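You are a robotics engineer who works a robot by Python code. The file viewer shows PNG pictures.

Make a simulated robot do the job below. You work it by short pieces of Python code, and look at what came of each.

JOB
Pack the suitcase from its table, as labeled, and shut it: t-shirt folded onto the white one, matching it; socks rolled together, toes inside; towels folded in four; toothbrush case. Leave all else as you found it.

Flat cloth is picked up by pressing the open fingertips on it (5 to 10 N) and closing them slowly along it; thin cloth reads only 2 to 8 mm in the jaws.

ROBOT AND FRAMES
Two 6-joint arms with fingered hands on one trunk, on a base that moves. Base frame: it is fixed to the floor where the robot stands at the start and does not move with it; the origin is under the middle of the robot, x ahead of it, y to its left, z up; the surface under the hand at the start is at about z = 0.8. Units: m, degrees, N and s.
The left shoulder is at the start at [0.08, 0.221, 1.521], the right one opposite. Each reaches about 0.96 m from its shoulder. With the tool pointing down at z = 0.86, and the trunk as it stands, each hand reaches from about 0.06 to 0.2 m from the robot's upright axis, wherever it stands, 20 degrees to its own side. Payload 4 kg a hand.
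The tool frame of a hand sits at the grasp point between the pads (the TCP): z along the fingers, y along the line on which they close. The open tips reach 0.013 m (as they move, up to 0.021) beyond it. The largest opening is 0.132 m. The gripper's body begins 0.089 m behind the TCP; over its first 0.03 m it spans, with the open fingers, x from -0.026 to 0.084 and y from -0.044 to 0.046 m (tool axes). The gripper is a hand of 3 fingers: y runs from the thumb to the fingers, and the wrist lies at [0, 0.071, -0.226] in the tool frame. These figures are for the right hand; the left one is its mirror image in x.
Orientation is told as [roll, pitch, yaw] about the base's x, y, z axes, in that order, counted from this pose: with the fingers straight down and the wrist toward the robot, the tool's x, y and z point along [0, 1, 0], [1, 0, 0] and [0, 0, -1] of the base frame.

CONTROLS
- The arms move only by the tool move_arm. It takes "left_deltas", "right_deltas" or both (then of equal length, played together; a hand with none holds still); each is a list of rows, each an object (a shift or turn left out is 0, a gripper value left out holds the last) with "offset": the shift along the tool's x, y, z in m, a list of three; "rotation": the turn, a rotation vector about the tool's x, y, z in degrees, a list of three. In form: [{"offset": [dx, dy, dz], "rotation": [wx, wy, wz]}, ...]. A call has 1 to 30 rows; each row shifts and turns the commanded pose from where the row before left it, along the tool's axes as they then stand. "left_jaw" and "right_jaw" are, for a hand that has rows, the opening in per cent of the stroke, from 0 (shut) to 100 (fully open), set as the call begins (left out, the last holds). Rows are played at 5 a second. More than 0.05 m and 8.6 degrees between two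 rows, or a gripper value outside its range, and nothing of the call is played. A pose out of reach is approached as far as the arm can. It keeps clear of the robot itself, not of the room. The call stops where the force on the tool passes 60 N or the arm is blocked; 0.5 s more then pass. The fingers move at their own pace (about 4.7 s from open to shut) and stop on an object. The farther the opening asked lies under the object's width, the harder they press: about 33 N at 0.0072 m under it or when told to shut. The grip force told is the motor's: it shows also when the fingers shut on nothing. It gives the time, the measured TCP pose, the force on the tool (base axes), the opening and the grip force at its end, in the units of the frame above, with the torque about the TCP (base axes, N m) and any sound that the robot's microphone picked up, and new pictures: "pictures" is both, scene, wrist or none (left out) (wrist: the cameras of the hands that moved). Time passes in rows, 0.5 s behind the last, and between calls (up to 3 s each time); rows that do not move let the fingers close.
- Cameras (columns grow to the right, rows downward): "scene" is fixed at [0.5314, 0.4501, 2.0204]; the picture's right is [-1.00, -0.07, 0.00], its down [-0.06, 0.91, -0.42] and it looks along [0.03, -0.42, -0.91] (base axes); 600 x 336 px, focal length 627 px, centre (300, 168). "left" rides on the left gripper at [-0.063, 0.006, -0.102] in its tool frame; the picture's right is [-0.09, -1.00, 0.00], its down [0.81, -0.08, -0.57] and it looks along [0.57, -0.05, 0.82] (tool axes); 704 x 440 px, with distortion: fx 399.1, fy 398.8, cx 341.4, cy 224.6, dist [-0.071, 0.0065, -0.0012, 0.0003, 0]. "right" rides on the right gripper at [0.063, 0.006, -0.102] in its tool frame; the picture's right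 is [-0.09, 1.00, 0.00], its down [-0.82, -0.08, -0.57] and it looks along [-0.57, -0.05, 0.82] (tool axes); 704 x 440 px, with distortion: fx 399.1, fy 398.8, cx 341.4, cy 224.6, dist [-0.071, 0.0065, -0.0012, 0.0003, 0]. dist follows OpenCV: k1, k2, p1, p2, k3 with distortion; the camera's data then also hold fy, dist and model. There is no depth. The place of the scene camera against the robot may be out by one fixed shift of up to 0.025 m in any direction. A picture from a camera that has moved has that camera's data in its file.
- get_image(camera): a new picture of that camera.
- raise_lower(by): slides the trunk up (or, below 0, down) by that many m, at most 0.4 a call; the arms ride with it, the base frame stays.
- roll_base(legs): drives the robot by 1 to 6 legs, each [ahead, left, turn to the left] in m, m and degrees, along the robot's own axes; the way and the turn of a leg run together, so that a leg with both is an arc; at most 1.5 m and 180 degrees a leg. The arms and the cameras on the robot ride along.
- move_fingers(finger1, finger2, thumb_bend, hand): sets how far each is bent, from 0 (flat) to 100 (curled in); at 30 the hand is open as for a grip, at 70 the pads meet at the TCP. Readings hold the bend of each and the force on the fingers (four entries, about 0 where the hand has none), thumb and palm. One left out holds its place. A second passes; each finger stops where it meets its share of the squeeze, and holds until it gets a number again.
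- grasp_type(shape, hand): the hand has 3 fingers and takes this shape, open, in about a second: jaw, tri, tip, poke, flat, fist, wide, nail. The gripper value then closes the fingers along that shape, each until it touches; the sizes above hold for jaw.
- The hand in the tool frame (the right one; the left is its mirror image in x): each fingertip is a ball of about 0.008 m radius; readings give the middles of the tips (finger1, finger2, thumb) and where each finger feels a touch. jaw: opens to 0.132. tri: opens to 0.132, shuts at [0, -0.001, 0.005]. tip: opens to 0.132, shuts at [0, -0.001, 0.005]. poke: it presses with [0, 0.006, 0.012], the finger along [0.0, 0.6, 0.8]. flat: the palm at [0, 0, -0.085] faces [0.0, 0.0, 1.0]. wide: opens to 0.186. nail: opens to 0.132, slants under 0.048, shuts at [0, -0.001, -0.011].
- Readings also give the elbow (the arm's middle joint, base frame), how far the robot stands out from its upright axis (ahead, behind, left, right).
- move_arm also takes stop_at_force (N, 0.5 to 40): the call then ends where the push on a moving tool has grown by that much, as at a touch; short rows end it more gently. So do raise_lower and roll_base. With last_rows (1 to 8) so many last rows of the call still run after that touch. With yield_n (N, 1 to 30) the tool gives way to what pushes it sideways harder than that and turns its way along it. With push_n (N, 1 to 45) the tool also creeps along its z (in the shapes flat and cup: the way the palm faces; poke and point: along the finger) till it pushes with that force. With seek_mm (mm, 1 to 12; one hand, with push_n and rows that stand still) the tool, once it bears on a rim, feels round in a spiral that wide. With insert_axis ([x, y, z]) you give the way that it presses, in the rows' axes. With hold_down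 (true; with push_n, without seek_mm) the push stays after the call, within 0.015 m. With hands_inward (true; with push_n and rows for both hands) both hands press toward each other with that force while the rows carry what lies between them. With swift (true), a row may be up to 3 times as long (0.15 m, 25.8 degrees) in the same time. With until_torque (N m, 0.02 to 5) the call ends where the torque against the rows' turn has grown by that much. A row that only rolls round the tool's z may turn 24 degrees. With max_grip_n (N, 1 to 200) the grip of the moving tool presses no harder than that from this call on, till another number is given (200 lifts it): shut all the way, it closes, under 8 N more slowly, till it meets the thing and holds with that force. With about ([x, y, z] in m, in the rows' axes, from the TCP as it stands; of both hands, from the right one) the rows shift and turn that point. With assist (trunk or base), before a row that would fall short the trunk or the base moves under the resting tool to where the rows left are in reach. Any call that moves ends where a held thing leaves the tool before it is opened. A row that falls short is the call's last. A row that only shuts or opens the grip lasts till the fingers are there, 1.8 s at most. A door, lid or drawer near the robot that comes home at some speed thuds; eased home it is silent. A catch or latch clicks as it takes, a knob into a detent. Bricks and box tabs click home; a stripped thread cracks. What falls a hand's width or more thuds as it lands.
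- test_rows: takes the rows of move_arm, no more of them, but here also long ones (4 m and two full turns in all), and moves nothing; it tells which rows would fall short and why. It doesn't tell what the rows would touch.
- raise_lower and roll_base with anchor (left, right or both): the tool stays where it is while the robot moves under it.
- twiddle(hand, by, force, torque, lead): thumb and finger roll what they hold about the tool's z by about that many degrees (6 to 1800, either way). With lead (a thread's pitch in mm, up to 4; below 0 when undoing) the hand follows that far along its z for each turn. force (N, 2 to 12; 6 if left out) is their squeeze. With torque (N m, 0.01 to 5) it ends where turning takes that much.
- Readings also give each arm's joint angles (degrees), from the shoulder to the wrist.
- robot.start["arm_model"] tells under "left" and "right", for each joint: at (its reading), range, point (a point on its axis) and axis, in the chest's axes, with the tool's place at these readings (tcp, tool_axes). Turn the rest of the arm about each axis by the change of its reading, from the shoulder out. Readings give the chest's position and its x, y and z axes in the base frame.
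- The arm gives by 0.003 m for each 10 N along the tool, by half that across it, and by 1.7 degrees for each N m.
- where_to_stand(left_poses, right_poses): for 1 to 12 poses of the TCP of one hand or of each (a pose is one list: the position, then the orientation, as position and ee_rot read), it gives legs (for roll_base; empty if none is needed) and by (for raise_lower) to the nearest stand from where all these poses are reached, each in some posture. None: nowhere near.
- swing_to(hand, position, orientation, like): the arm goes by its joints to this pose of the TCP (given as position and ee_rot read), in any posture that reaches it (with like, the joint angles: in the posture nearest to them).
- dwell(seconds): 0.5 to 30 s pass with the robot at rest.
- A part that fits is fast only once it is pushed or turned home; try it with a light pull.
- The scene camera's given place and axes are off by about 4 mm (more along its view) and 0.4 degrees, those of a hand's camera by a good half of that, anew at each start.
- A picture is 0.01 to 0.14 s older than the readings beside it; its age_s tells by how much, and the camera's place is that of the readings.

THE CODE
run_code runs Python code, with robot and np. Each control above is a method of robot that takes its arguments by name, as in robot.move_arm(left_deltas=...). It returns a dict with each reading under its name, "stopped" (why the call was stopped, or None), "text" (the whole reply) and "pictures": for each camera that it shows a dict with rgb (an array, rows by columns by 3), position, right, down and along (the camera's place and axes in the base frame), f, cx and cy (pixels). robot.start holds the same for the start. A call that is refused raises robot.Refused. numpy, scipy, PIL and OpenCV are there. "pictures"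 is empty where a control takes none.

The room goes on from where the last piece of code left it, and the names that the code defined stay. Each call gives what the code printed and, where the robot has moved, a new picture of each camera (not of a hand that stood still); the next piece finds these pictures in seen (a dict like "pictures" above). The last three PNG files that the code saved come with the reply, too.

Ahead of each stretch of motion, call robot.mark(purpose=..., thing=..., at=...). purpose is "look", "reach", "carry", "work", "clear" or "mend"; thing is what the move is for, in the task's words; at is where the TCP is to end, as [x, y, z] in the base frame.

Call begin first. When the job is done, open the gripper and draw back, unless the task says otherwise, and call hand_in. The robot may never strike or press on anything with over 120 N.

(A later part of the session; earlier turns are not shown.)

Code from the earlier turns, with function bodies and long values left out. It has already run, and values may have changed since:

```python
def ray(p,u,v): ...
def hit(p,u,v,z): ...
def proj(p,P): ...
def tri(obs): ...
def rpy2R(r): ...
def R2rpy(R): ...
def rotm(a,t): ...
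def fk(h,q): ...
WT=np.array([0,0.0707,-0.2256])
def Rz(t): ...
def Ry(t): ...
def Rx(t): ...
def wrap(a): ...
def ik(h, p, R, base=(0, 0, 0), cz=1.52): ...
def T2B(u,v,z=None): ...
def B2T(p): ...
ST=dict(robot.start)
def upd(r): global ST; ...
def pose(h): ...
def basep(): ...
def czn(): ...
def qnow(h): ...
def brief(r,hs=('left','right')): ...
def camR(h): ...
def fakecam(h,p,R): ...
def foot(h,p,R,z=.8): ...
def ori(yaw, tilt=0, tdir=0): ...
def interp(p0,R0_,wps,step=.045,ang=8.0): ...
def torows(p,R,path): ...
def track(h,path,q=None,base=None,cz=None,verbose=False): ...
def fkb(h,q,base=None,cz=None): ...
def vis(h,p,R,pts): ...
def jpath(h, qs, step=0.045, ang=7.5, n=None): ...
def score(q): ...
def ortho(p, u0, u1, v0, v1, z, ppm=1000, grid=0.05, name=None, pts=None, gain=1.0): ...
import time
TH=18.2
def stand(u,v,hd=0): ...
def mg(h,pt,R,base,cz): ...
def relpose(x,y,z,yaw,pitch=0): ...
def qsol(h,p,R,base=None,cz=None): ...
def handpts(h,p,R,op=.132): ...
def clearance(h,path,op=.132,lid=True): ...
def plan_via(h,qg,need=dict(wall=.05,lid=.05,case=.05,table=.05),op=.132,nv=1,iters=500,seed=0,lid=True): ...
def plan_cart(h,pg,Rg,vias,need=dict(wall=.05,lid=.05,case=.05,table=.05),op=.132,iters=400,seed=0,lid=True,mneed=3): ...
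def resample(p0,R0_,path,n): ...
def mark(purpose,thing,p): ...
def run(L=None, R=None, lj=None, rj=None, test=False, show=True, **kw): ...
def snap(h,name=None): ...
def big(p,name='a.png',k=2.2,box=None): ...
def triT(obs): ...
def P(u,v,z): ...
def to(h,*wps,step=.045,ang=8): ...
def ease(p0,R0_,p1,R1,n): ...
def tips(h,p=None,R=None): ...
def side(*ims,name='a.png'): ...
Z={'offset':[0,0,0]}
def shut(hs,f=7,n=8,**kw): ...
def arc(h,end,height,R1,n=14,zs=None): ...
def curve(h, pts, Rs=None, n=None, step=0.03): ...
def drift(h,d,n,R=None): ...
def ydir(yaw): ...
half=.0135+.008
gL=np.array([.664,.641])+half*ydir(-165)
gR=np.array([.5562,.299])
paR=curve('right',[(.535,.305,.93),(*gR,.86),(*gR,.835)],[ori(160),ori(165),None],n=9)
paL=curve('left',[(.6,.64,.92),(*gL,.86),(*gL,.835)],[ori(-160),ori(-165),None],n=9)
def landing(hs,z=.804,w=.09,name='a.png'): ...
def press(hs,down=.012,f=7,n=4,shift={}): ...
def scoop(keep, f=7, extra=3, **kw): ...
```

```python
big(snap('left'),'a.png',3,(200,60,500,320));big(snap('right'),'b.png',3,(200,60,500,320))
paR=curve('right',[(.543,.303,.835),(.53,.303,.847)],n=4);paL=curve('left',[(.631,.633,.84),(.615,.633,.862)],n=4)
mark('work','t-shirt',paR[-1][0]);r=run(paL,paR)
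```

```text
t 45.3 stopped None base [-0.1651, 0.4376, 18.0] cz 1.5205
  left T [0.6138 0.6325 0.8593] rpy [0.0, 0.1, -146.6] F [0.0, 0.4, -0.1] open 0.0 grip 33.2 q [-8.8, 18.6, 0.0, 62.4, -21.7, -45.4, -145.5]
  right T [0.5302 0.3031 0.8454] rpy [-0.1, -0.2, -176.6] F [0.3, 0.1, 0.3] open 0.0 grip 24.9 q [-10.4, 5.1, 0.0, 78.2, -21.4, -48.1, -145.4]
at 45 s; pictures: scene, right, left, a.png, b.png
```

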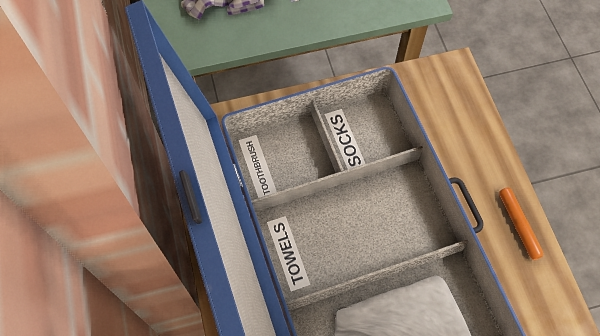

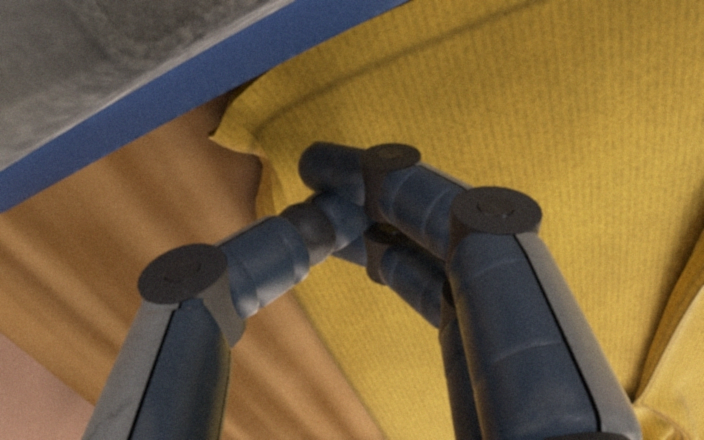

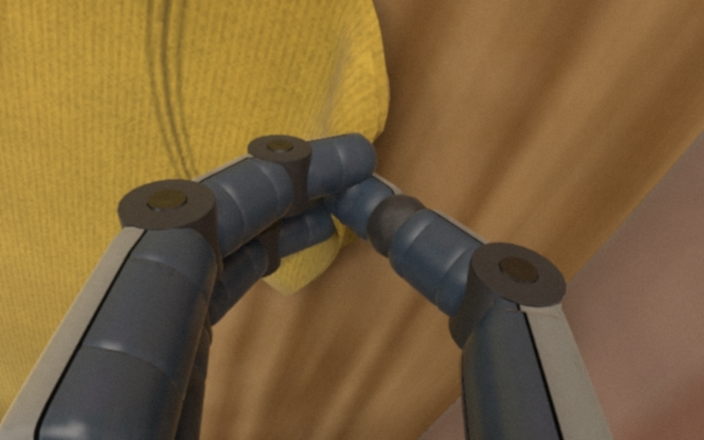

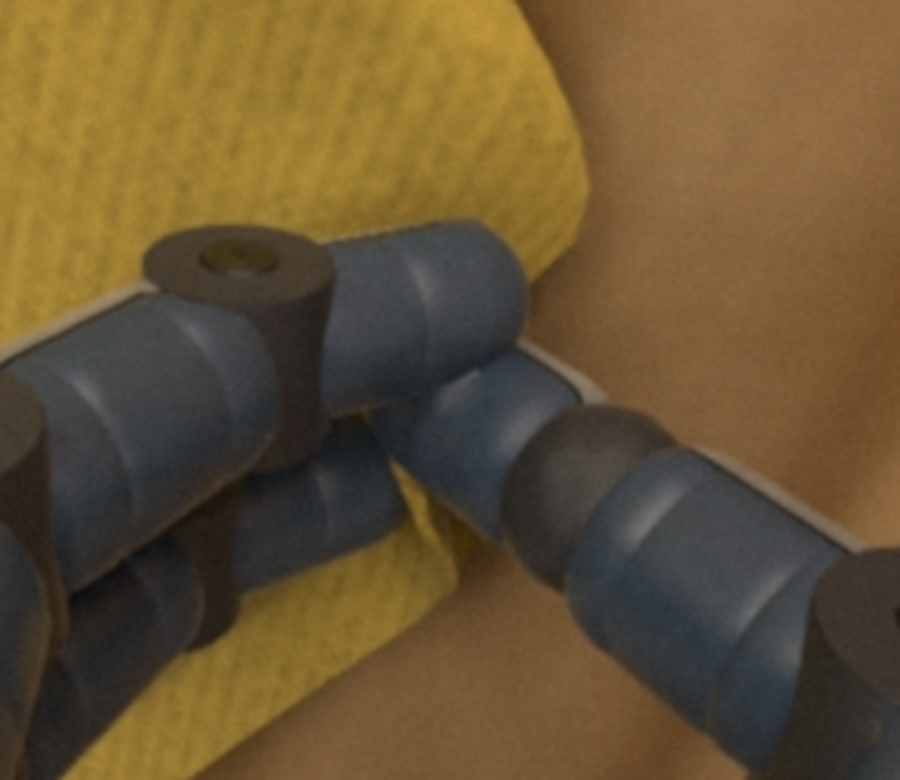

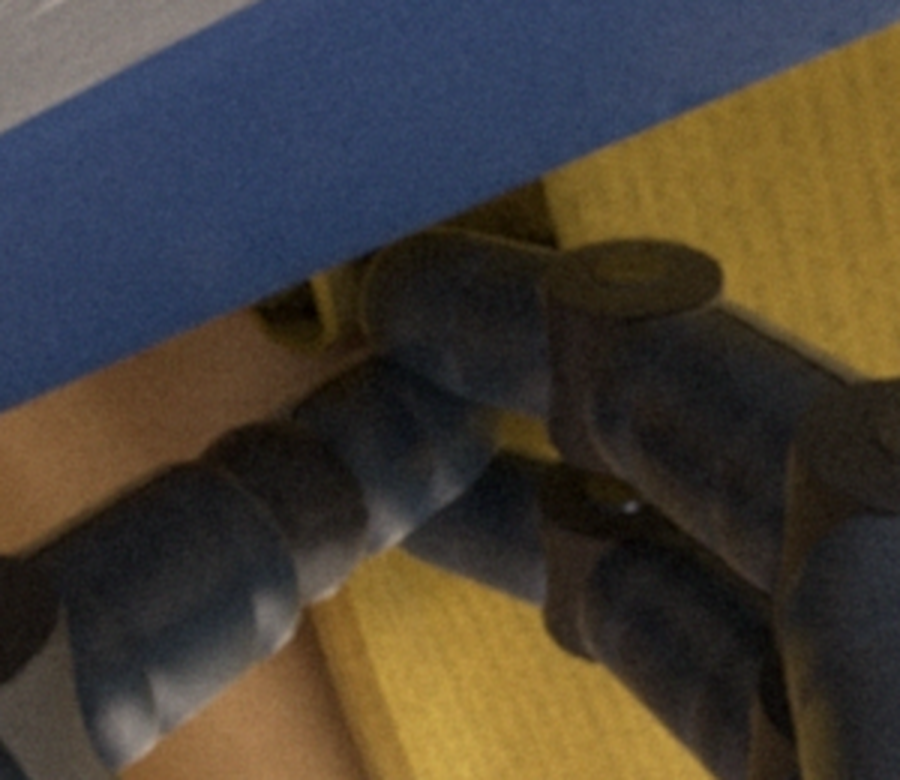

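```python
landing(['left','right']);print(ST['right_fingertips'],ST['left_fingertips'])
```

```text
left [[0.613, 0.644, 0.857], [0.609, 0.619, 0.855], [0.619, 0.633, 0.855]]
right [[0.53, 0.29, 0.844], [0.537, 0.314, 0.844], [0.525, 0.305, 0.846]]
[[0.0126, -0.0032, 0.0011], [-0.0119, -0.0039, 0.0015], [-0.0004, 0.0055, -0.0004]] [[-0.0117, -0.0024, 0.0022], [0.012, 0.0077, 0.0046], [0.0007, -0.0049, 0.0045]]
at 46 s; pictures: a.png
```

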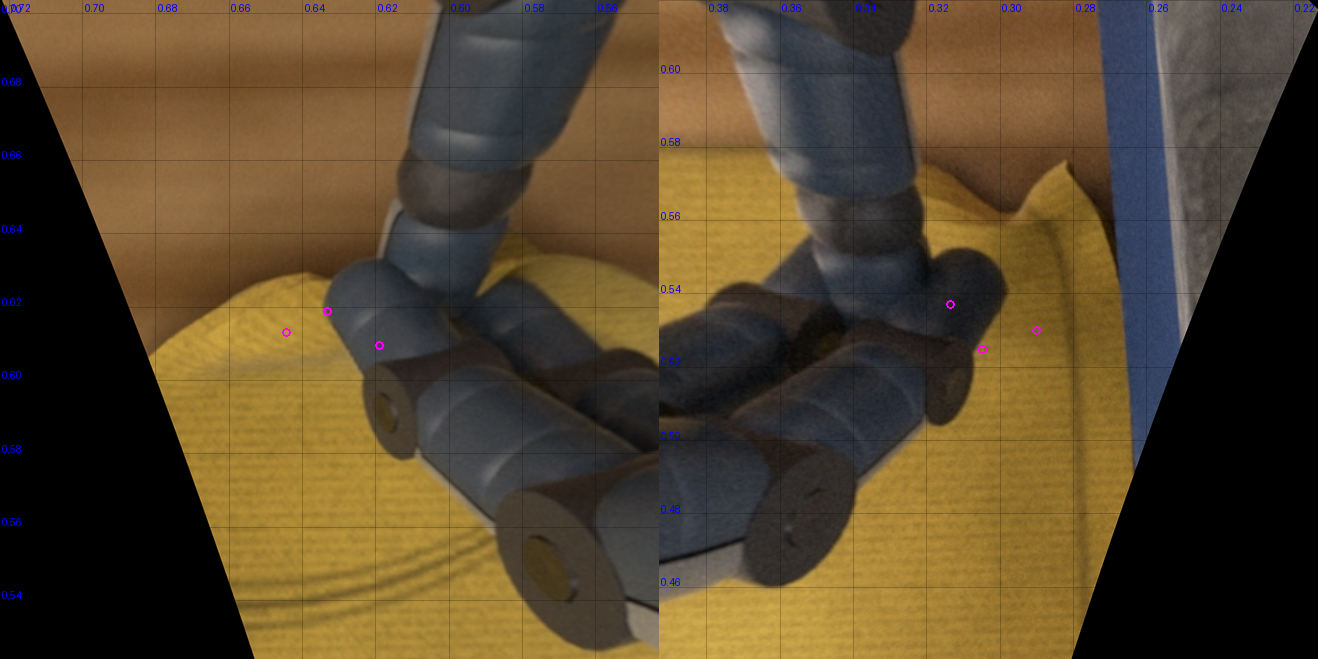

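```python
gR=np.array([.552,.327])
paR=ease(*pose('right'),P(*gR,.835),ori(100),13);print(track('right',paR),clearance('right',paR,.06))
mark('mend','t-shirt',P(*gR,.815));r=run(None,paR,rj=27)
r=press(['right']);r=scoop({'right':None})
big(snap('right'),'a.png')
```

```text
{'margin': np.float64(28.2), 'jump': np.float64(8.4), 'umax': np.float64(0.632), 'q': array([-18.,  24.,  50., -40., -82., -74.])} {'wall': 0.18, 'lid': 0.018, 'case': 0.013, 'table': 0.021}
t 49.6 stopped None base [-0.1651, 0.4376, 18.0] cz 1.5205
  right T [0.5511 0.3268 0.8342] rpy [0.0, 0.0, 118.3] F [-0.2, 0.1, 0.5] open 0.0369 grip 0.0 q [-17.5, 22.4, 0.0, 52.2, -40.1, -82.8, -74.5]
t 51.1 stopped None base [-0.1651, 0.4376, 18.0] cz 1.5205
  right T [0.5521 0.3269 0.8164] rpy [0.0, 0.3, 118.2] F [-1.3, -0.3, 6.5] open 0.0357 grip 0.0 q [-17.5, 24.7, 0.0, 45.2, -40.7, -79.3, -71.3]
t 55.1 stopped None base [-0.165, 0.4376, 18.0] cz 1.5205
  right T [0.5526 0.3275 0.8166] rpy [-0.2, 0.1, 118.3] F [0.1, 0.3, 7.1] open 0.0 grip 32.8 q [-17.5, 24.7, 0.0, 45.4, -40.6, -79.2, -71.3]
   [[0.0124, 0.0035, 0.0053], [-0.0123, 0.0059, 0.0064], [0.0002, -0.0081, 0.0042]]
at 55 s; pictures: scene, right, a.png
```

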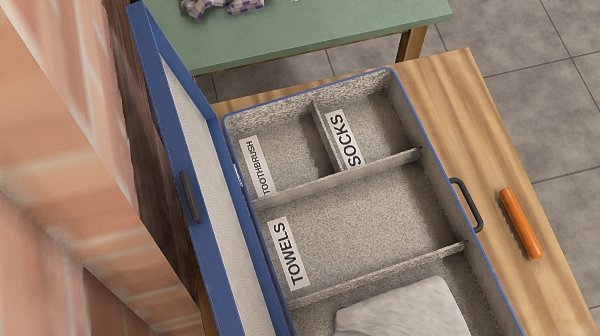

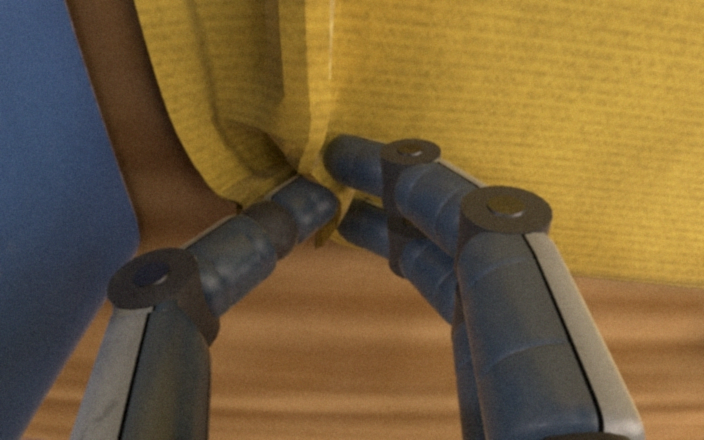

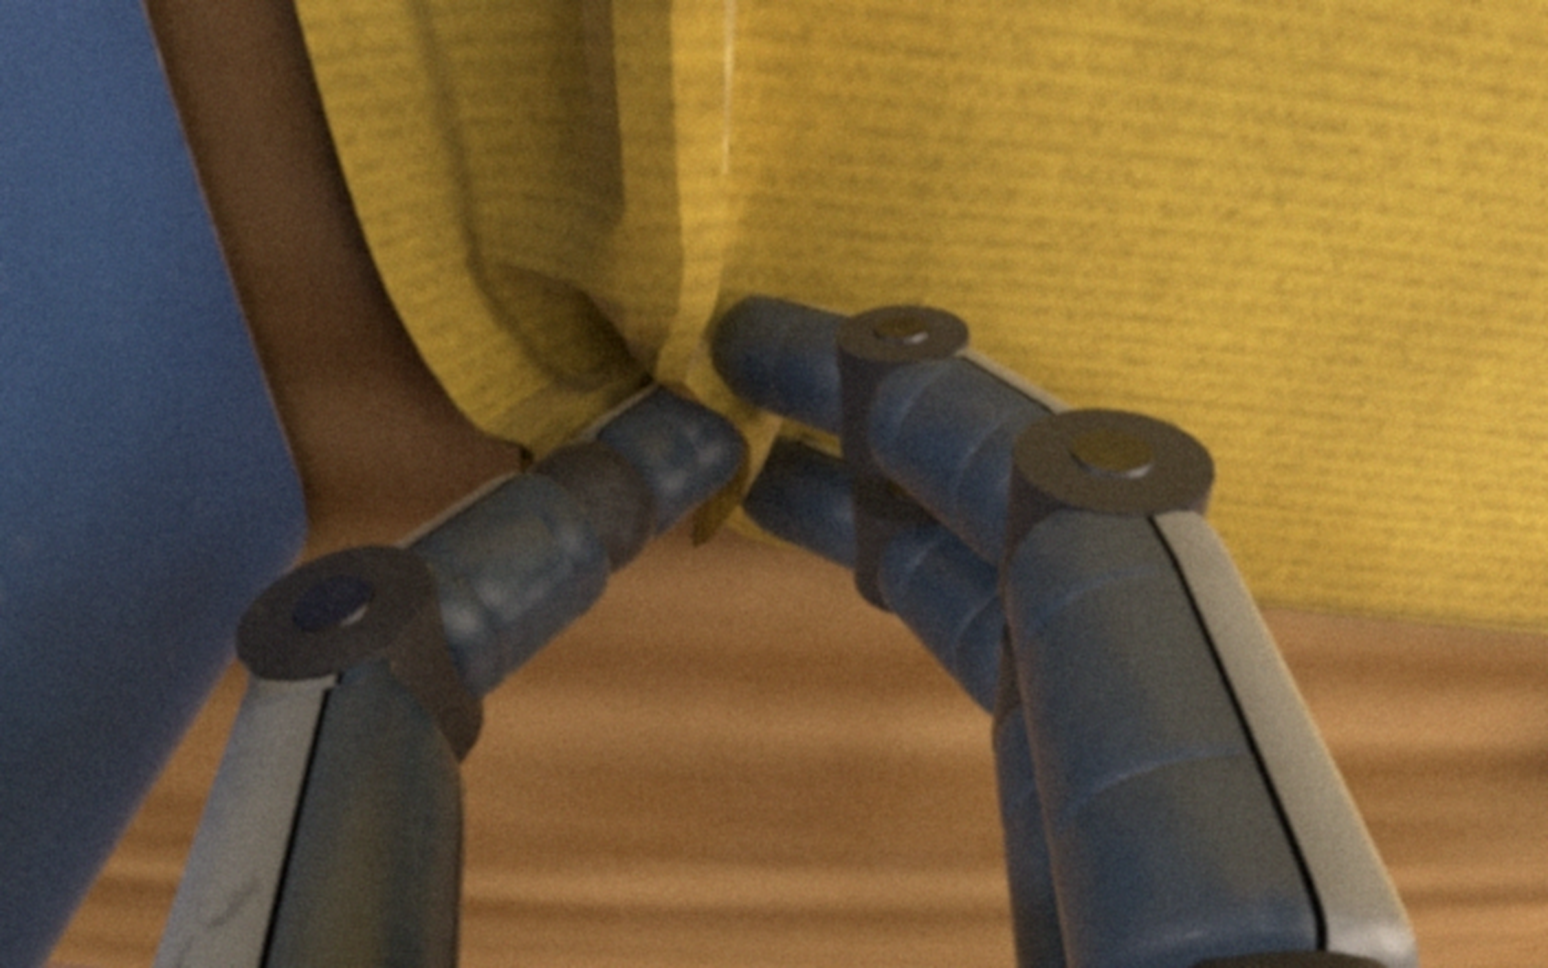

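```python
paR=arc('right',(.443,.325,.83),.04,ori(100,28,0),14)
paL=curve('left',[(.58,.632,.895),(.49,.63,.925),(.41,.628,.89),(.362,.627,.835)],[None,ori(-165,10,0),ori(-165,20,0),ori(-165,25,0)],n=14)
paL=[(pose('left'))]*1+paL[:]; paR=paR+[paR[-1]]
print(track('right',paR),clearance('right',paR,0),track('left',paL))
mark('work','t-shirt',paR[-1][0]);r=run(paL,paR);print(r['left_fingertips'],r['right_fingertips'])
pl=snap('left','L8');pr=snap('right','R8')
a=ortho(pl,.25,.6,.4,.8,.81,1900,grid=.02);b=ortho(pr,.25,.6,.2,.6,.81,1900,grid=.02);side(a,b)
```

```text
{'margin': np.float64(30.3), 'jump': np.float64(6.1), 'umax': np.float64(0.63), 'q': array([-29.,  -8.,  84., -53., -76., -47.])} {'wall': 0.194, 'lid': 0.027, 'case': 0.017, 'table': 0.01} {'margin': np.float64(23.3), 'jump': np.float64(11.0), 'umax': np.float64(0.693), 'q': array([-28., -27.,  96., -75., -36., -81.])}
t 59.5 stopped None base [-0.1651, 0.4376, 18.0] cz 1.5205
  left T [0.3622 0.6271 0.8342] rpy [7.1, 24.1, -145.2] F [-1.3, 1.2, 1.2] open 0.0 grip 33.4 q [-29.2, -27.7, 0.0, 96.1, -75.8, -36.6, -80.5]
  right T [0.4415 0.3251 0.8284] rpy [-27.5, 4.7, 117.2] F [-0.3, 1.0, 1.6] open 0.0 grip 32.6 q [-29.2, -8.8, 0.0, 84.4, -53.1, -75.8, -46.6]
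[[-0.0117, -0.0024, 0.0022], [0.012, 0.0077, 0.0046], [0.0, -0.0029, 0.0041]] [[0.0124, 0.0035, 0.0053], [-0.0119, 0.0051, 0.0063], [0.0002, -0.0081, 0.0042]]
at 60 s; pictures: scene, right, left, a.png
```

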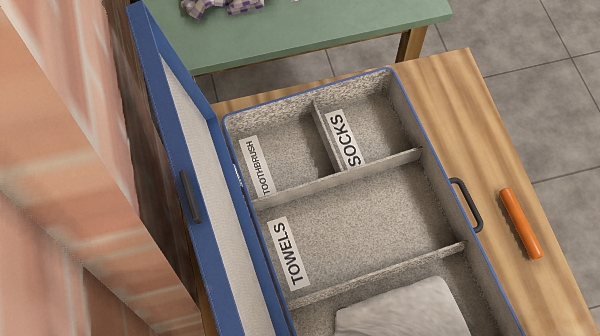

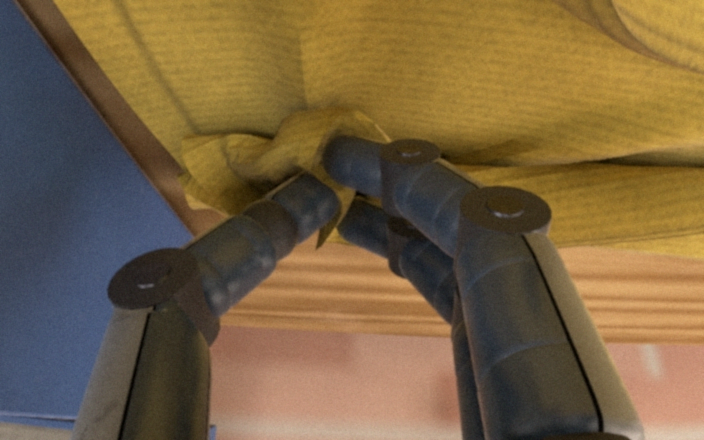

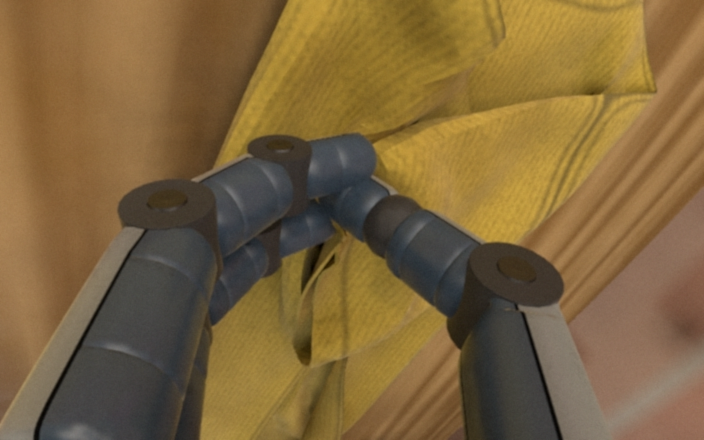

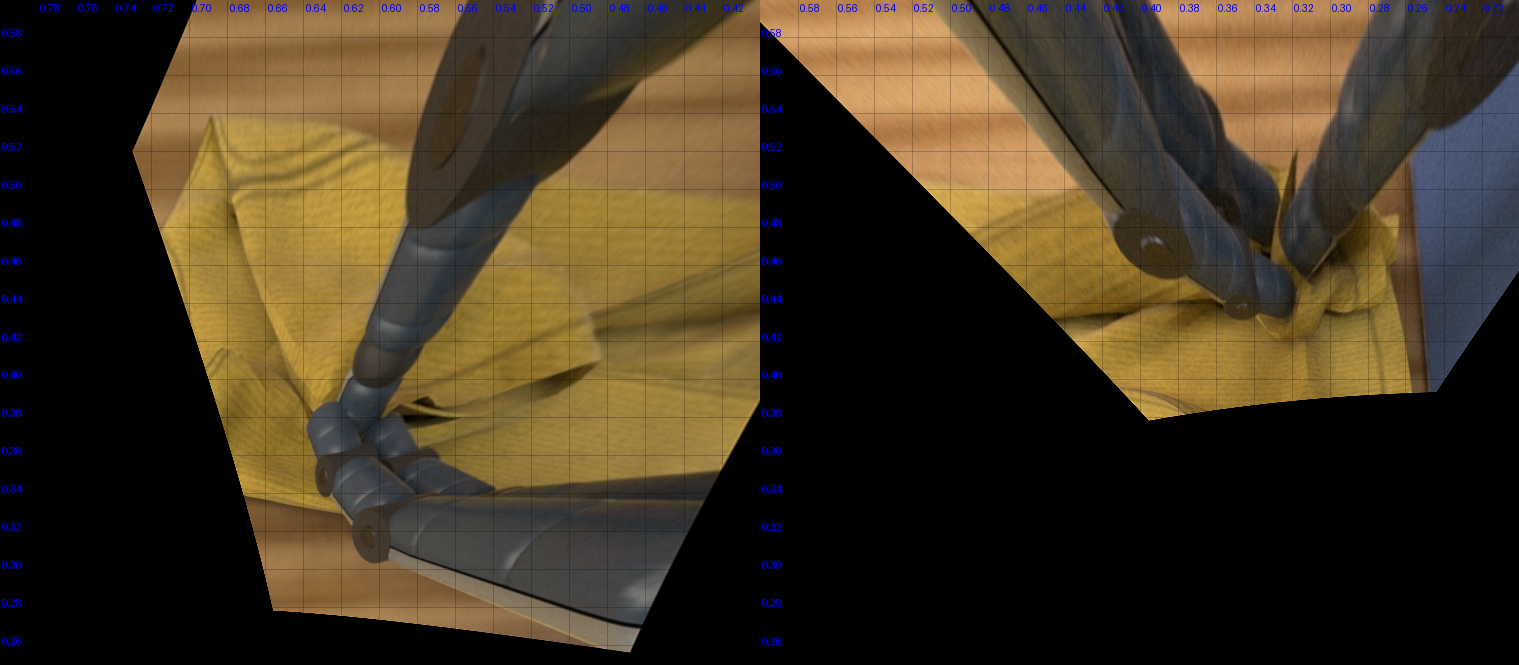

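```python
paL=drift('left',(-.028,.004,-.001),4);paR=drift('right',(-.018,-.002,-.003),4)
mark('work','t-shirt',paR[-1][0]);r=run(paL,paR)
paR=drift('right',(-.010,0,.004),5);paL=drift('left',(-.014,0,.006),5)
paR+=ease(*paR[-1],P(.33,.36,1.06),ori(120),10);paL+=ease(*paL[-1],P(.36,.76,1.08),ori(-140),10)
print(track('right',paR),clearance('right',paR,.08),track('left',paL))
mark('clear','t-shirt',paR[-1][0]);r=run(paL,paR,lj=70,rj=70)
pl=snap('left','L9');pr=snap('right','R9')
a=ortho(pl,.2,.65,.2,.85,.812,1300,grid=.05);b=ortho(pr,.2,.65,.2,.85,.812,1300,grid=.05);side(a,b)
```

```text
t 61.8 stopped None base [-0.165, 0.4376, 18.0] cz 1.5205
  left T [0.334  0.6308 0.8331] rpy [7.1, 24.1, -145.2] F [0.0, 1.1, 1.5] open 0.0 grip 33.1 q [-33.6, -31.0, 0.0, 97.6, -77.7, -40.1, -76.0]
  right T [0.4241 0.323  0.8254] rpy [-27.5, 4.7, 117.2] F [0.1, 0.9, 1.6] open 0.0 grip 33.0 q [-30.5, -11.0, 0.0, 85.9, -53.2, -76.4, -45.2]
{'margin': np.float64(-1.9), 'jump': np.float64(9.3), 'umax': np.float64(0.502), 'q': array([ -37.,   -9.,  129.,  -46., -117., -106.])} {'wall': 0.329, 'lid': 0.146, 'case': 0.016, 'table': 0.003} {'margin': np.float64(8.8), 'jump': np.float64(15.6), 'umax': np.float64(0.44), 'q': array([   6.,  -15.,  138.,  -21.,  -89., -152.])}
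t 65.4 stopped None base [-0.1651, 0.4376, 18.0] cz 1.5205
  left T [0.36   0.7592 1.08  ] rpy [-0.2, 0.0, -121.8] F [0.5, -0.1, 0.2] open 0.0939 grip 0.1 q [5.6, -15.1, 0.0, 138.7, -21.5, -88.9, -152.0]
  right T [0.3333 0.3578 1.0521] rpy [-1.1, 0.4, 137.7] F [0.6, 0.5, 0.0] open 0.0911 grip 0.0 q [-36.4, -10.3, 0.0, 129.3, -45.4, -115.1, -104.3]
at 65 s; pictures: scene, right, left, a.png
```

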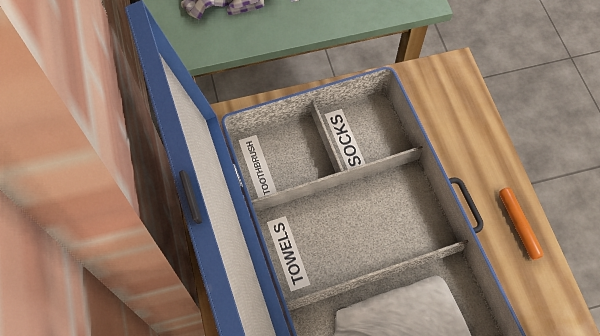

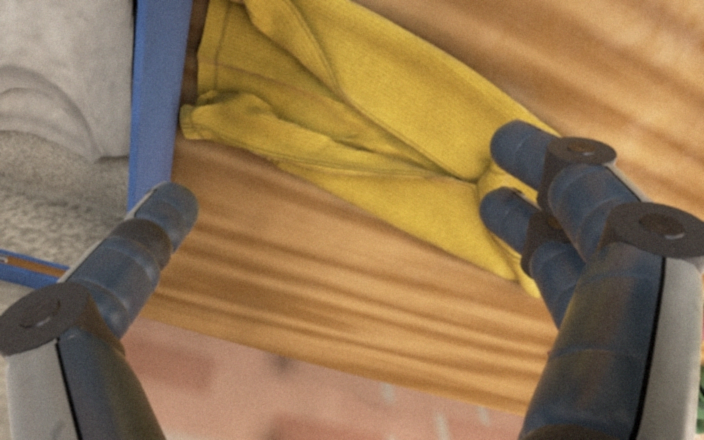

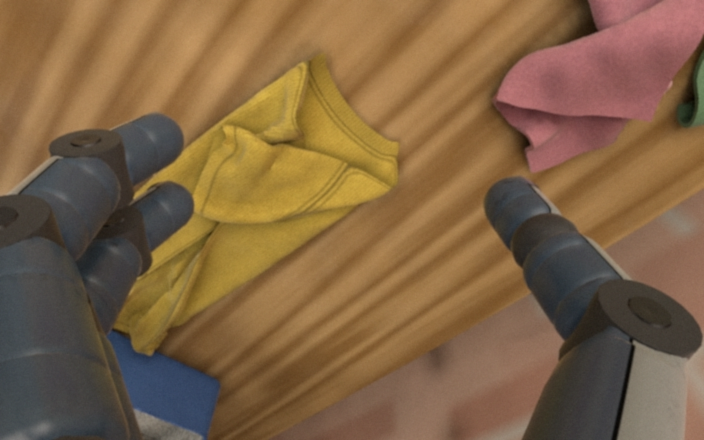

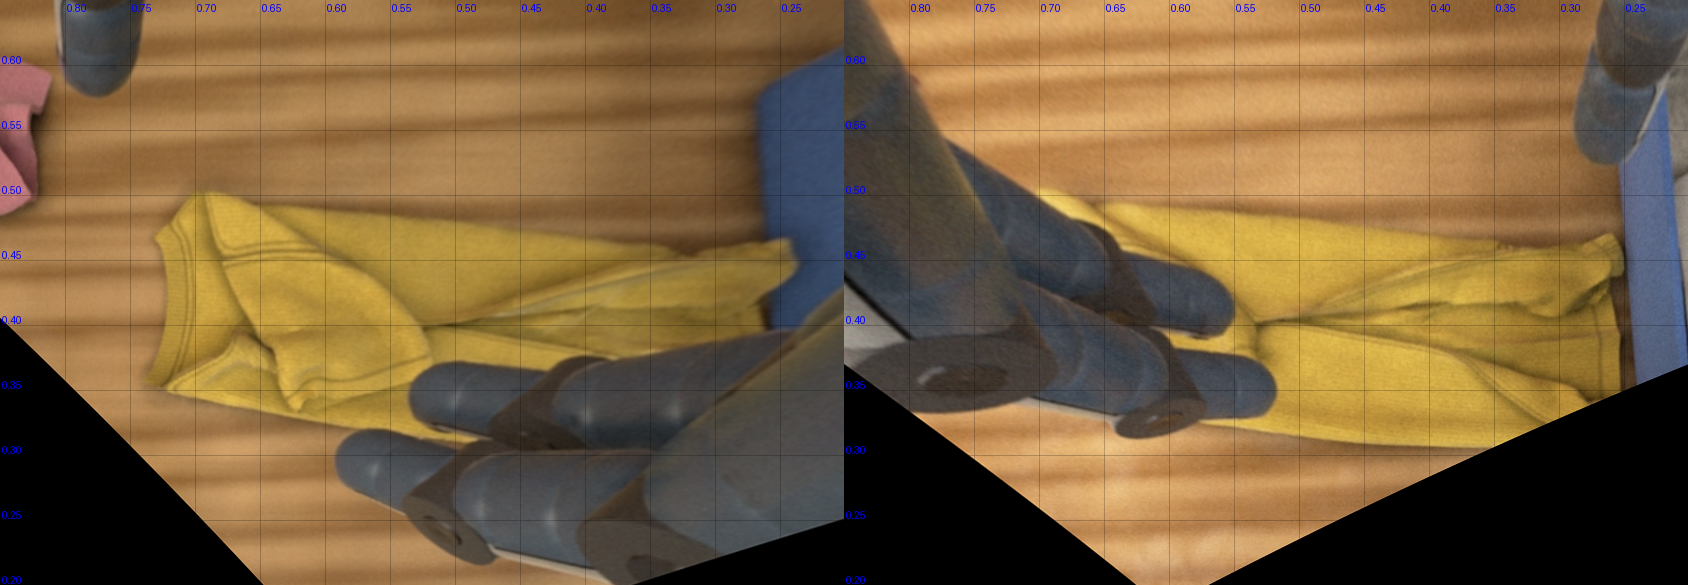

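```python
def segd(a,b,c,d):
    u=b-a;v=d-c;w=a-c;A=u@u+1e-12;Bq=u@v;C=v@v+1e-12;D=u@w;E=v@w;den=A*C-Bq*Bq
    s=np.clip((Bq*E-C*D)/den,0,1) if den>1e-12 else 0.
    t=np.clip((Bq*s+E)/C,0,1);s=np.clip((Bq*t-D)/A,0,1)
    return np.linalg.norm(w+s*u-t*v)
def caps(h,p,R,E,W,op=0.0):
    sx=1 if h=='right' else -1;w=op/2+.008;f=lambda *a:p+R@np.array(a)
    return [(E,W,.055),(W,f(0,.01,-.15),.052),(f(0,-.015,-.115),f(0,.015,-.115),.032),(f(.03*sx,.006,-.112),f(.062*sx,.006,-.108),.024),
            (f(0,w,.005),f(0,w+.03,-.045),.02),(f(0,-w,.005),f(0,-w-.03,-.045),.012)]
def pairgap(cl,cr): return min(segd(a,b,c,d)-r1-r2 for a,b,r1 in cl for c,d,r2 in cr)
def solve(h,p,R,base,cz,q=None):
    so=[o for o in ik(h,p,R,base,cz) if abs(o[0][0])<125]
    if not so: return None
    if q is None: so=[o for o in so if o[0][4]<0];return so[0] if so else None
    return min(so,key=lambda o:np.abs(o[0]-q).sum())
def evalseq(seq,op=.02,verbose=False):
    # seq: (base,cz,(pL,RL),(pR,RR))
    q={'left':None,'right':None};m=99;g=9;jump=0;tg=9
    for base,cz,Lp,Rp in seq:
        C={}
        for h,pr in(('left',Lp),('right',Rp)):
            o=solve(h,*pr,base,cz,q[h])
            if o is None: return -99,-1,99,-1
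            if q[h] is not None: jump=max(jump,np.abs(o[0]-q[h]).max())
            q[h]=o[0];m=min(m,o[1],abs(o[0][4])-5);C[h]=caps(h,*pr,o[2],o[3],op)
            c0=np.array([base[0],base[1],0])+Rz(base[2])@np.array([-.06,0,0]);tg=min(tg,segd(o[2],o[3],c0+[0,0,.9],c0+[0,0,1.6])-.055-.12)
        gg=pairgap(C['left'],C['right']);g=min(g,gg)
        if verbose: print(q['left'].round(),q['right'].round(),round(gg,3))
    return m,g,jump,tg
def lean2(yaw,a,b):
    # fingers lean by a toward +u and by b toward +v
    return ori(yaw,np.hypot(a,b),np.degrees(np.arctan2(b,a)))
def optimise(f,x0,sig,iters=600,seed=0):
    rng=np.random.default_rng(seed);x=np.array(x0,float);c=f(x);sig=np.array(sig,float)
    for i in range(iters):
        x2=x+rng.normal(0,1,len(x))*sig*(rng.random(len(x))<.4)*(1 if i<iters*.6 else .3);c2=f(x2)
        if c2<c:x,c=x2,c2
    return x,c
def seq1(x,v0=.30,v1=.70):
    b=stand(-.03,x[0],x[1]);out=[]
    for t in np.linspace(0,1,6):
        s=(1-np.cos(np.pi*t))/2;v=v0+(v1-v0)*s;z=.82+.02*t+.16*np.sin(np.pi*t);ln=-np.sign(v1-v0)*x[7]*s
        out.append((b,min(x[2],1.58),(P(.445+.035*s,v,z),lean2(x[3],-x[5],ln)),(P(.325+.035*s,v,z),lean2(x[4],x[6],ln))))
    return out
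def cost1(x):
    m,g,j,tg=evalseq(seq1(x));return -min(m,20)*.05-min(g,.04)*40-min(tg,.03)*30+max(0,j-60)*.05+abs(x[1])*.004+abs(x[0]-.467)*.5+abs(x[2]-1.52)+.01*(abs(x[5])+abs(x[6]))-.004*min(x[7],30)
for yl in(-150,-100,-45,45,100,150):
    for yr in(150,100,-150,-100):
        x,c=optimise(cost1,[.55,-15,1.48,yl,yr,5,5,20],[.05,8,.03,5,5,3,3,5],250);print(yl,yr,round(c,2),x.round(2),np.round(evalseq(seq1(x)),3))
```

```text
-150 150 76.78 [   0.47    0.33    1.52 -150.68  149.64    0.07    0.     58.01] [-99  -1  99  -1]
-150 100 76.78 [   0.47    0.33    1.52 -150.68   99.64    0.07    0.     58.01] [-99  -1  99  -1]
-150 -150 14.57 [   0.56  -17.21    1.54 -178.38 -152.98    5.45    8.51    1.78] [  3.298  -0.038 336.741   0.036]
-150 -100 -0.11 [   0.59  -22.4     1.51 -169.21 -116.36    5.94    5.74    0.32] [19.758 -0.038 39.715  0.052]
-100 150 76.78 [   0.47    0.33    1.52 -100.68  149.64    0.07    0.     58.01] [-99  -1  99  -1]
-100 100 76.78 [   0.47    0.33    1.52 -100.68   99.64    0.07    0.     58.01] [-99  -1  99  -1]
-100 -150 76.78 [   0.47    0.33    1.52 -100.68 -150.36    0.07    0.     58.01] [-99  -1  99  -1]
-100 -100 76.78 [   0.47    0.33    1.52 -100.68 -100.36    0.07    0.     58.01] [-99  -1  99  -1]
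-45 150 76.78 [  0.47   0.33   1.52 -45.68 149.64   0.07   0.    58.01] [-99  -1  99  -1]
-45 100 76.78 [  0.47   0.33   1.52 -45.68  99.64   0.07   0.    58.01] [-99  -1  99  -1]
-45 -150 76.78 [   0.47    0.33    1.52  -45.68 -150.36    0.07    0.     58.01] [-99  -1  99  -1]
-45 -100 76.78 [   0.47    0.33    1.52  -45.68 -100.36    0.07    0.     58.01] [-99  -1  99  -1]
45 150 76.78 [  0.47   0.33   1.52  44.32 149.64   0.07   0.    58.01] [-99  -1  99  -1]
45 100 76.78 [ 0.47  0.33  1.52 44.32 99.64  0.07  0.   58.01] [-99  -1  99  -1]
45 -150 -2.57 [   0.65  -31.53    1.53   80.37 -131.65   -3.03    6.83   -3.3 ] [20.083  0.025 39.879  0.053]
45 -100 -2.42 [   0.6   -19.16    1.53   80.15 -120.19   -6.15   15.39   -2.55] [20.271  0.023 39.564  0.052]
100 150 76.78 [  0.47   0.33   1.52  99.32 149.64   0.07   0.    58.01] [-99  -1  99  -1]
100 100 76.78 [ 0.47  0.33  1.52 99.32 99.64  0.07  0.   58.01] [-99  -1  99  -1]
100 -150 14.0 [   0.57   -6.15    1.49   98.89 -168.23    7.32    7.96   21.4 ] [  6.399  -0.041 327.      0.028]
100 -100 -2.31 [   0.61  -18.25    1.52  101.33 -119.15    1.21    4.02   -1.54] [20.127  0.015 39.128  0.064]
150 150 76.78 [  0.47   0.33   1.52 149.32 149.64   0.07   0.    58.01] [-99  -1  99  -1]
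150 100 76.78 [  0.47   0.33   1.52 149.32  99.64   0.07   0.    58.01] [-99  -1  99  -1]
150 -150 12.43 [   0.66  -29.96    1.54  101.95 -155.3     1.7     8.5    -1.58] [  1.05    0.026 341.713   0.043]
150 -100 13.18 [  0.6  -27.24   1.58 144.47 -99.63  -1.69   7.4   13.  ] [  5.299  -0.01  333.051   0.033]
at 65 s; pictures: none, as the robot has not moved
```

```python
def overreach(h,p,R,base,cz):
    Rb=Rz(base[2]);S=np.array([base[0],base[1],cz])+Rb@np.array([.0787,.2208*(1 if h=='left' else -1),0]);return np.linalg.norm(p+R@WT-S)-.705
def seqcost(seq,op=.02):
    ov=sum(max(0,overreach(h,*pr,b,cz)) for b,cz,Lp,Rp in seq for h,pr in(('left',Lp),('right',Rp)))
    m,g,j,tg=evalseq(seq,op)
    if m==-99: return 20+ov*30
    return -min(m,15)*.06-min(g,.035)*40-min(tg,.03)*30+min(5,max(0,j-60)*.05)+ov*30
def cost1(x): return seqcost(seq1(x))+abs(x[1])*.004+abs(x[0]-.467)*.5+abs(x[2]-1.52)+.01*(abs(x[5])+abs(x[6]))-.004*min(x[7],30)+.1*max(0,-40-x[1])+.1*(max(0,abs(x[5])-12)+max(0,abs(x[6])-12))
t=time.time()
for yl,yr in[(-170,150),(-190,110),(-120,100),(-60,110),(-30,150),(-30,100),(90,120),(60,130),(-190,-130),(90,-130)]:
    x,c=optimise(cost1,[.6,-30,1.45,yl,yr,5,5,5],[.05,8,.03,8,8,3,3,5],500);print(yl,yr,round(c,2),x.round(2),np.round(evalseq(seq1(x)),3))
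print(time.time()-t)
```

```text
-170 150 -0.06 [   0.74  -40.07    1.44 -204.49  144.82    9.88   12.12  -21.49] [ 0.637 -0.004 32.944  0.055]
-190 110 0.02 [   0.74  -37.19    1.42 -201.68  143.99   11.78   12.59  -20.39] [ 1.681 -0.006 31.885  0.057]
-120 100 0.01 [   0.7   -37.14    1.47 -192.99  144.08    4.4    12.95  -23.18] [11.689 -0.023 34.387  0.048]
-60 110 2.96 [   0.46   -9.81    1.25 -144.3   139.58    0.12   11.92   17.45] [-10.325  -0.072  28.866   0.038]
-30 150 4.86 [  0.57 -20.06   1.4  -50.28 129.44  -7.25   0.27  18.09] [-36.475  -0.083  33.475   0.03 ]
-30 100 4.92 [  0.58 -26.93   1.43 -52.42  95.04  -5.18   4.11   6.23] [-36.606  -0.082  34.171   0.03 ]
90 120 -2.53 [  0.7  -40.17   1.51  91.49 143.65   1.67  12.28 -41.4 ] [15.476  0.034 34.928  0.064]
60 130 -1.91 [  0.81 -31.18   1.21  73.16 132.61   6.83  12.04  21.75] [ 5.448  0.035 28.337  0.042]
-190 -130 -1.03 [   0.68  -40.03    1.5  -187.2  -113.96    6.99   12.05  -12.59] [14.87  -0.006 35.781  0.06 ]
90 -130 -2.76 [   0.69  -36.55    1.5    84.76 -125.41    0.2    11.97   -7.94] [21.32   0.035 35.167  0.061]
31.563973665237427
at 65 s; pictures: none, as the robot has not moved
```

```python
def seqA(x):
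    b=stand(-.035,x[0],x[1]);out=[]
    for v,z,s,o in[(.685,.818,0,0),(.74,.85,0,.5),(.66,.95,.2,1),(.54,.99,.5,1),(.42,.94,.8,1),(.345,.845,1,1)]:
        out.append((b,min(x[2],1.58),(P(.478-.02*s,v-.01,z),lean2(x[3],-(x[5]+o*x[8]),x[7]*s)),(P(.358-.03*s,v,z),lean2(x[4],x[6]+o*x[9],x[7]*s))))
    return out
def box(v,a,b): return max(0,a-v)+max(0,v-b)
def costA(x): return seqcost(seqA(x),.03)+abs(x[1])*.004+abs(x[0]-.467)*.5+abs(x[2]-1.52)+.02*(abs(x[5])+abs(x[6]))+.005*(abs(x[8])+abs(x[9]))-.008*min(x[7],25)+.1*(box(x[1],-35,0)+box(x[3],70,115)+box(x[4],-125,-80)+box(x[5],-9,9)+box(x[6],-9,9))
for sd in range(3):
    x,c=optimise(costA,[.65,-25,1.5,90,-115,3,6,10,3,3],[.05,6,.03,6,6,3,3,5,3,3],700,sd);print(round(c,2),x.round(2),np.round(evalseq(seqA(x),.03),3))
xA=x;evalseq(seqA(x),.03,True)
def seqB(x):
    b0=stand(-.035,xA[0],xA[1]);b1=stand(-.035,x[0],x[1]);out=[];cz=min(xA[2],1.58)
    K=[(0,0,.40,.535,.825,0),(0,0,.40,.45,.96,0),(0,0,.40,.38,1.07,20),(.5,.5,.42,.27,1.13,55),(1,1,.5,.115,1.12,95),(1,1,.44,.11,.99,95),(1,1,.31,.10,.87,95)]
    for w,_,u,v,z,a in K:
        b=tuple(np.array(b0)*(1-w)+np.array(b1)*w);d=ydir(a)*.06;tw=a/95
        Rl=Rz(a)@lean2(x[2]+x[4]*tw,-x[6],-x[8]);Rr=Rz(a)@lean2(x[3]+x[5]*tw,x[7],-x[8])
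        out.append((b,min(cz+w*x[9],1.58),(P(u+d[0],v+d[1],z),Rl),(P(u-d[0],v-d[1],z),Rr)))
    return out
def costB(x): return seqcost(seqB(x),.03)+.01*(abs(x[4])+abs(x[5]))+.01*(abs(x[6])+abs(x[7]))+.005*(abs(x[2]-90)+abs(x[3]+90))-.01*min(x[8],20)+.1*(box(x[1],-25,25)+box(x[2],55,125)+box(x[3],-130,-55)+box(x[6],-12,12)+box(x[7],-12,12))+abs(x[9])
for sd in range(4):
    x,c=optimise(costB,[0,0,70,-120,-10,-20,5,8,15,0],[.05,6,6,6,6,6,3,3,5,.02],700,sd);print(round(c,2),x.round(2),np.round(evalseq(seqB(x),.03),3))
evalseq(seqB(x),.03,True)
```

```text
-2.6 [   0.71  -30.85    1.53  102.26 -124.47    5.05    7.06   -7.89   -1.48    6.76] [24.945  0.035 41.927  0.054]
-2.63 [   0.69  -32.65    1.53   90.79 -121.66    4.42    8.5     0.67   -3.54    7.96] [24.274  0.035 42.887  0.048]
-2.68 [   0.67  -30.58    1.53   76.81 -124.78    2.25    8.72    2.19   -3.32   14.02] [20.326  0.035 42.386  0.042]
[ 18.   0.  77.  41. -83.  82.] [-58.   8.  67.  27. -34. 132.] 0.035
[ 27.  -3.  86.  39. -91.  79.] [-66.   8.  71.  13. -29. 147.] 0.035
[ 13.  -4. 104.  39. -95.  99.] [-58.  -6. 100.  16. -40. 138.] 0.038
[ -4.   4. 102.  35. -90. 116.] [-37. -12. 113.  34. -55. 116.] 0.057
[-16.  15.  79.  32. -73. 120.] [-14. -12. 104.  51. -65.  90.] 0.059
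[-22.  32.  37.  38. -49. 109.] [ -1.  -5.  81.  60. -67.  68.] 0.061
-3.12 [  -0.37   20.84   89.68 -129.26    0.42    0.09    2.27    3.64   35.25    0.01] [15.386  0.035 54.959  0.031]
-3.1 [  -0.31   18.06   89.3  -129.3     0.14   -0.45    2.66    3.13   32.65    0.03] [15.048  0.035 48.278  0.034]
-3.05 [  -0.21   22.73   89.58 -125.6    -2.34    0.49    2.56    8.35   31.17    0.03] [15.665  0.039 49.98   0.035]
-2.8 [  -0.05    1.93   66.32 -129.3    -0.9   -12.27    4.34    4.12   23.63    0.07] [15.027  0.036 56.18   0.03 ]
[ 10.   6.  63.  65. -80.  65.] [-51.   3.  76.  -1. -49. 144.] 0.036
[ -1.   6.  86.  63. -80.  92.] [-38.  -3. 104.   6. -73. 130.] 0.036
[-11.   5. 106.  47. -67. 124.] [-20.   0. 120.  22. -97. 102.] 0.039
[  0. -14. 130.  40. -66. 133.] [ -34.    0.  124.   24. -100.  103.] 0.043
[  4.  -9. 122.  24. -53. 149.] [ -29.   18.   96.   33. -100.   80.] 0.049
[  4. -20. 109.  38. -33. 130.] [-32.   7.  89.  32. -83.  73.] 0.049
[  6. -32.  94.  89. -21.  74.] [-44.  -7.  84.  32. -60.  73.] 0.049
at 65 s; pictures: none, as the robot has not moved
```

```python
bA=stand(-.04,.69,-30)
qL=qsol('left',P(.50,.70,.99),lean2(90,-5,0),bA,1.52);qR=qsol('right',P(.335,.665,.97),lean2(-122,9,0),bA,1.52);print(qL,qR)
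n=max(len(jpath('left',[qL],ang=8)),len(jpath('right',[qR],ang=8)));print(n)
paL=jpath('left',[qL],n=n);paR=jpath('right',[qR],n=n)
def both(paL,paR,op=.05,base=None):
    base=base or basep();q={'left':qnow('left'),'right':qnow('right')};gs=[]
    for Lp,Rp in zip(paL,paR):
        C={}
        for h,pr in(('left',Lp),('right',Rp)):
            o=solve(h,*pr,base,czn(),q[h])
            if o is None: return 'unreachable'
            q[h]=o[0];C[h]=caps(h,*pr,o[2],o[3],op)
        gs.append(round(float(pairgap(C['left'],C['right'])),3))
    return gs
print(track('left',paL),clearance('left',paL),track('right',paR),clearance('right',paR));print(both(paL,paR,.09))
print([B2T(p).round(2).tolist() for p,R in paL[::4]]);print([B2T(p).round(2).tolist() for p,R in paR[::4]])
run(paL,paR,test=True)
```

```text
[  19.4223    1.9028  105.8813   40.9378 -100.5563  112.8609] [-52.8858  -0.7719 104.1966  21.3495 -63.1414 139.3682]
36
{'margin': np.float64(9.7), 'jump': np.float64(7.5), 'umax': np.float64(0.624), 'q': array([  19.,    2.,  106.,   41., -101.,  113.])} {'wall': 0.205, 'lid': 0.375, 'case': 0.424, 'table': 0.173} {'margin': np.float64(1.7), 'jump': np.float64(7.8), 'umax': np.float64(0.543), 'q': array([-53.,  -1., 104.,  21., -63., 139.])} {'wall': 0.288, 'lid': 0.224, 'case': 0.159, 'table': 0.149}
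[0.179, 0.176, 0.149, 0.124, 0.103, 0.086, 0.073, 0.064, 0.06, 0.06, 0.061, 0.066, 0.074, 0.085, 0.094, 0.093, 0.092, 0.089, 0.089, 0.091, 0.094, 0.09, 0.087, 0.084, 0.083, 0.082, 0.081, 0.082, 0.082, 0.083, 0.079, 0.074, 0.069, 0.064, 0.06, 0.055]
[[0.37, 0.75, 1.08], [0.41, 0.7, 1.07], [0.46, 0.68, 1.08], [0.5, 0.69, 1.09], [0.53, 0.72, 1.09], [0.54, 0.75, 1.08], [0.53, 0.77, 1.05], [0.51, 0.78, 1.02], [0.47, 0.77, 0.99]]
[[0.35, 0.38, 1.05], [0.39, 0.44, 1.05], [0.43, 0.49, 1.06], [0.45, 0.53, 1.07], [0.46, 0.54, 1.07], [0.46, 0.55, 1.06], [0.44, 0.56, 1.03], [0.41, 0.58, 1.0], [0.36, 0.6, 0.98]]
every row is in reach
at 65 s; pictures: scene
```

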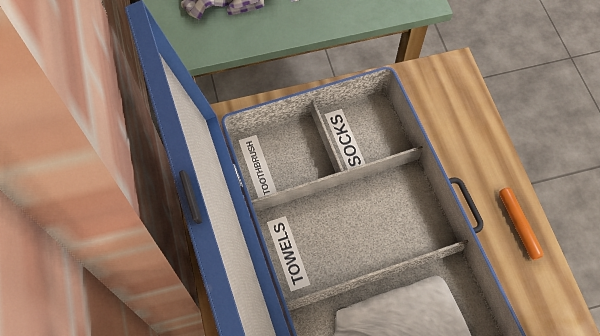

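```python
mark('reach','t-shirt',paR[-1][0]);r=run(paL,paR,lj=45,rj=45)
pl=snap('left','L10');pr=snap('right','R10')
a=ortho(pl,.2,.65,.3,.95,.812,1300,grid=.05);b=ortho(pr,.2,.65,.3,.95,.812,1300,grid=.05);side(a,b)
```

```text
t 74.6 stopped None base [-0.165, 0.4376, 18.0] cz 1.5205
  left T [0.4438 0.7439 0.9914] rpy [4.9, 0.2, 138.0] F [-0.1, 0.9, -0.9] open 0.0592 grip 0.0 q [19.1, 1.3, 0.0, 106.9, 41.0, -100.6, 113.1]
  right T [0.3178 0.6317 0.9711] rpy [7.4, 4.9, -73.9] F [0.6, 0.4, -0.5] open 0.0589 grip 0.0 q [-52.9, -1.5, 0.0, 105.1, 21.3, -63.1, 139.8]
at 75 s; pictures: scene, right, left, a.png
```

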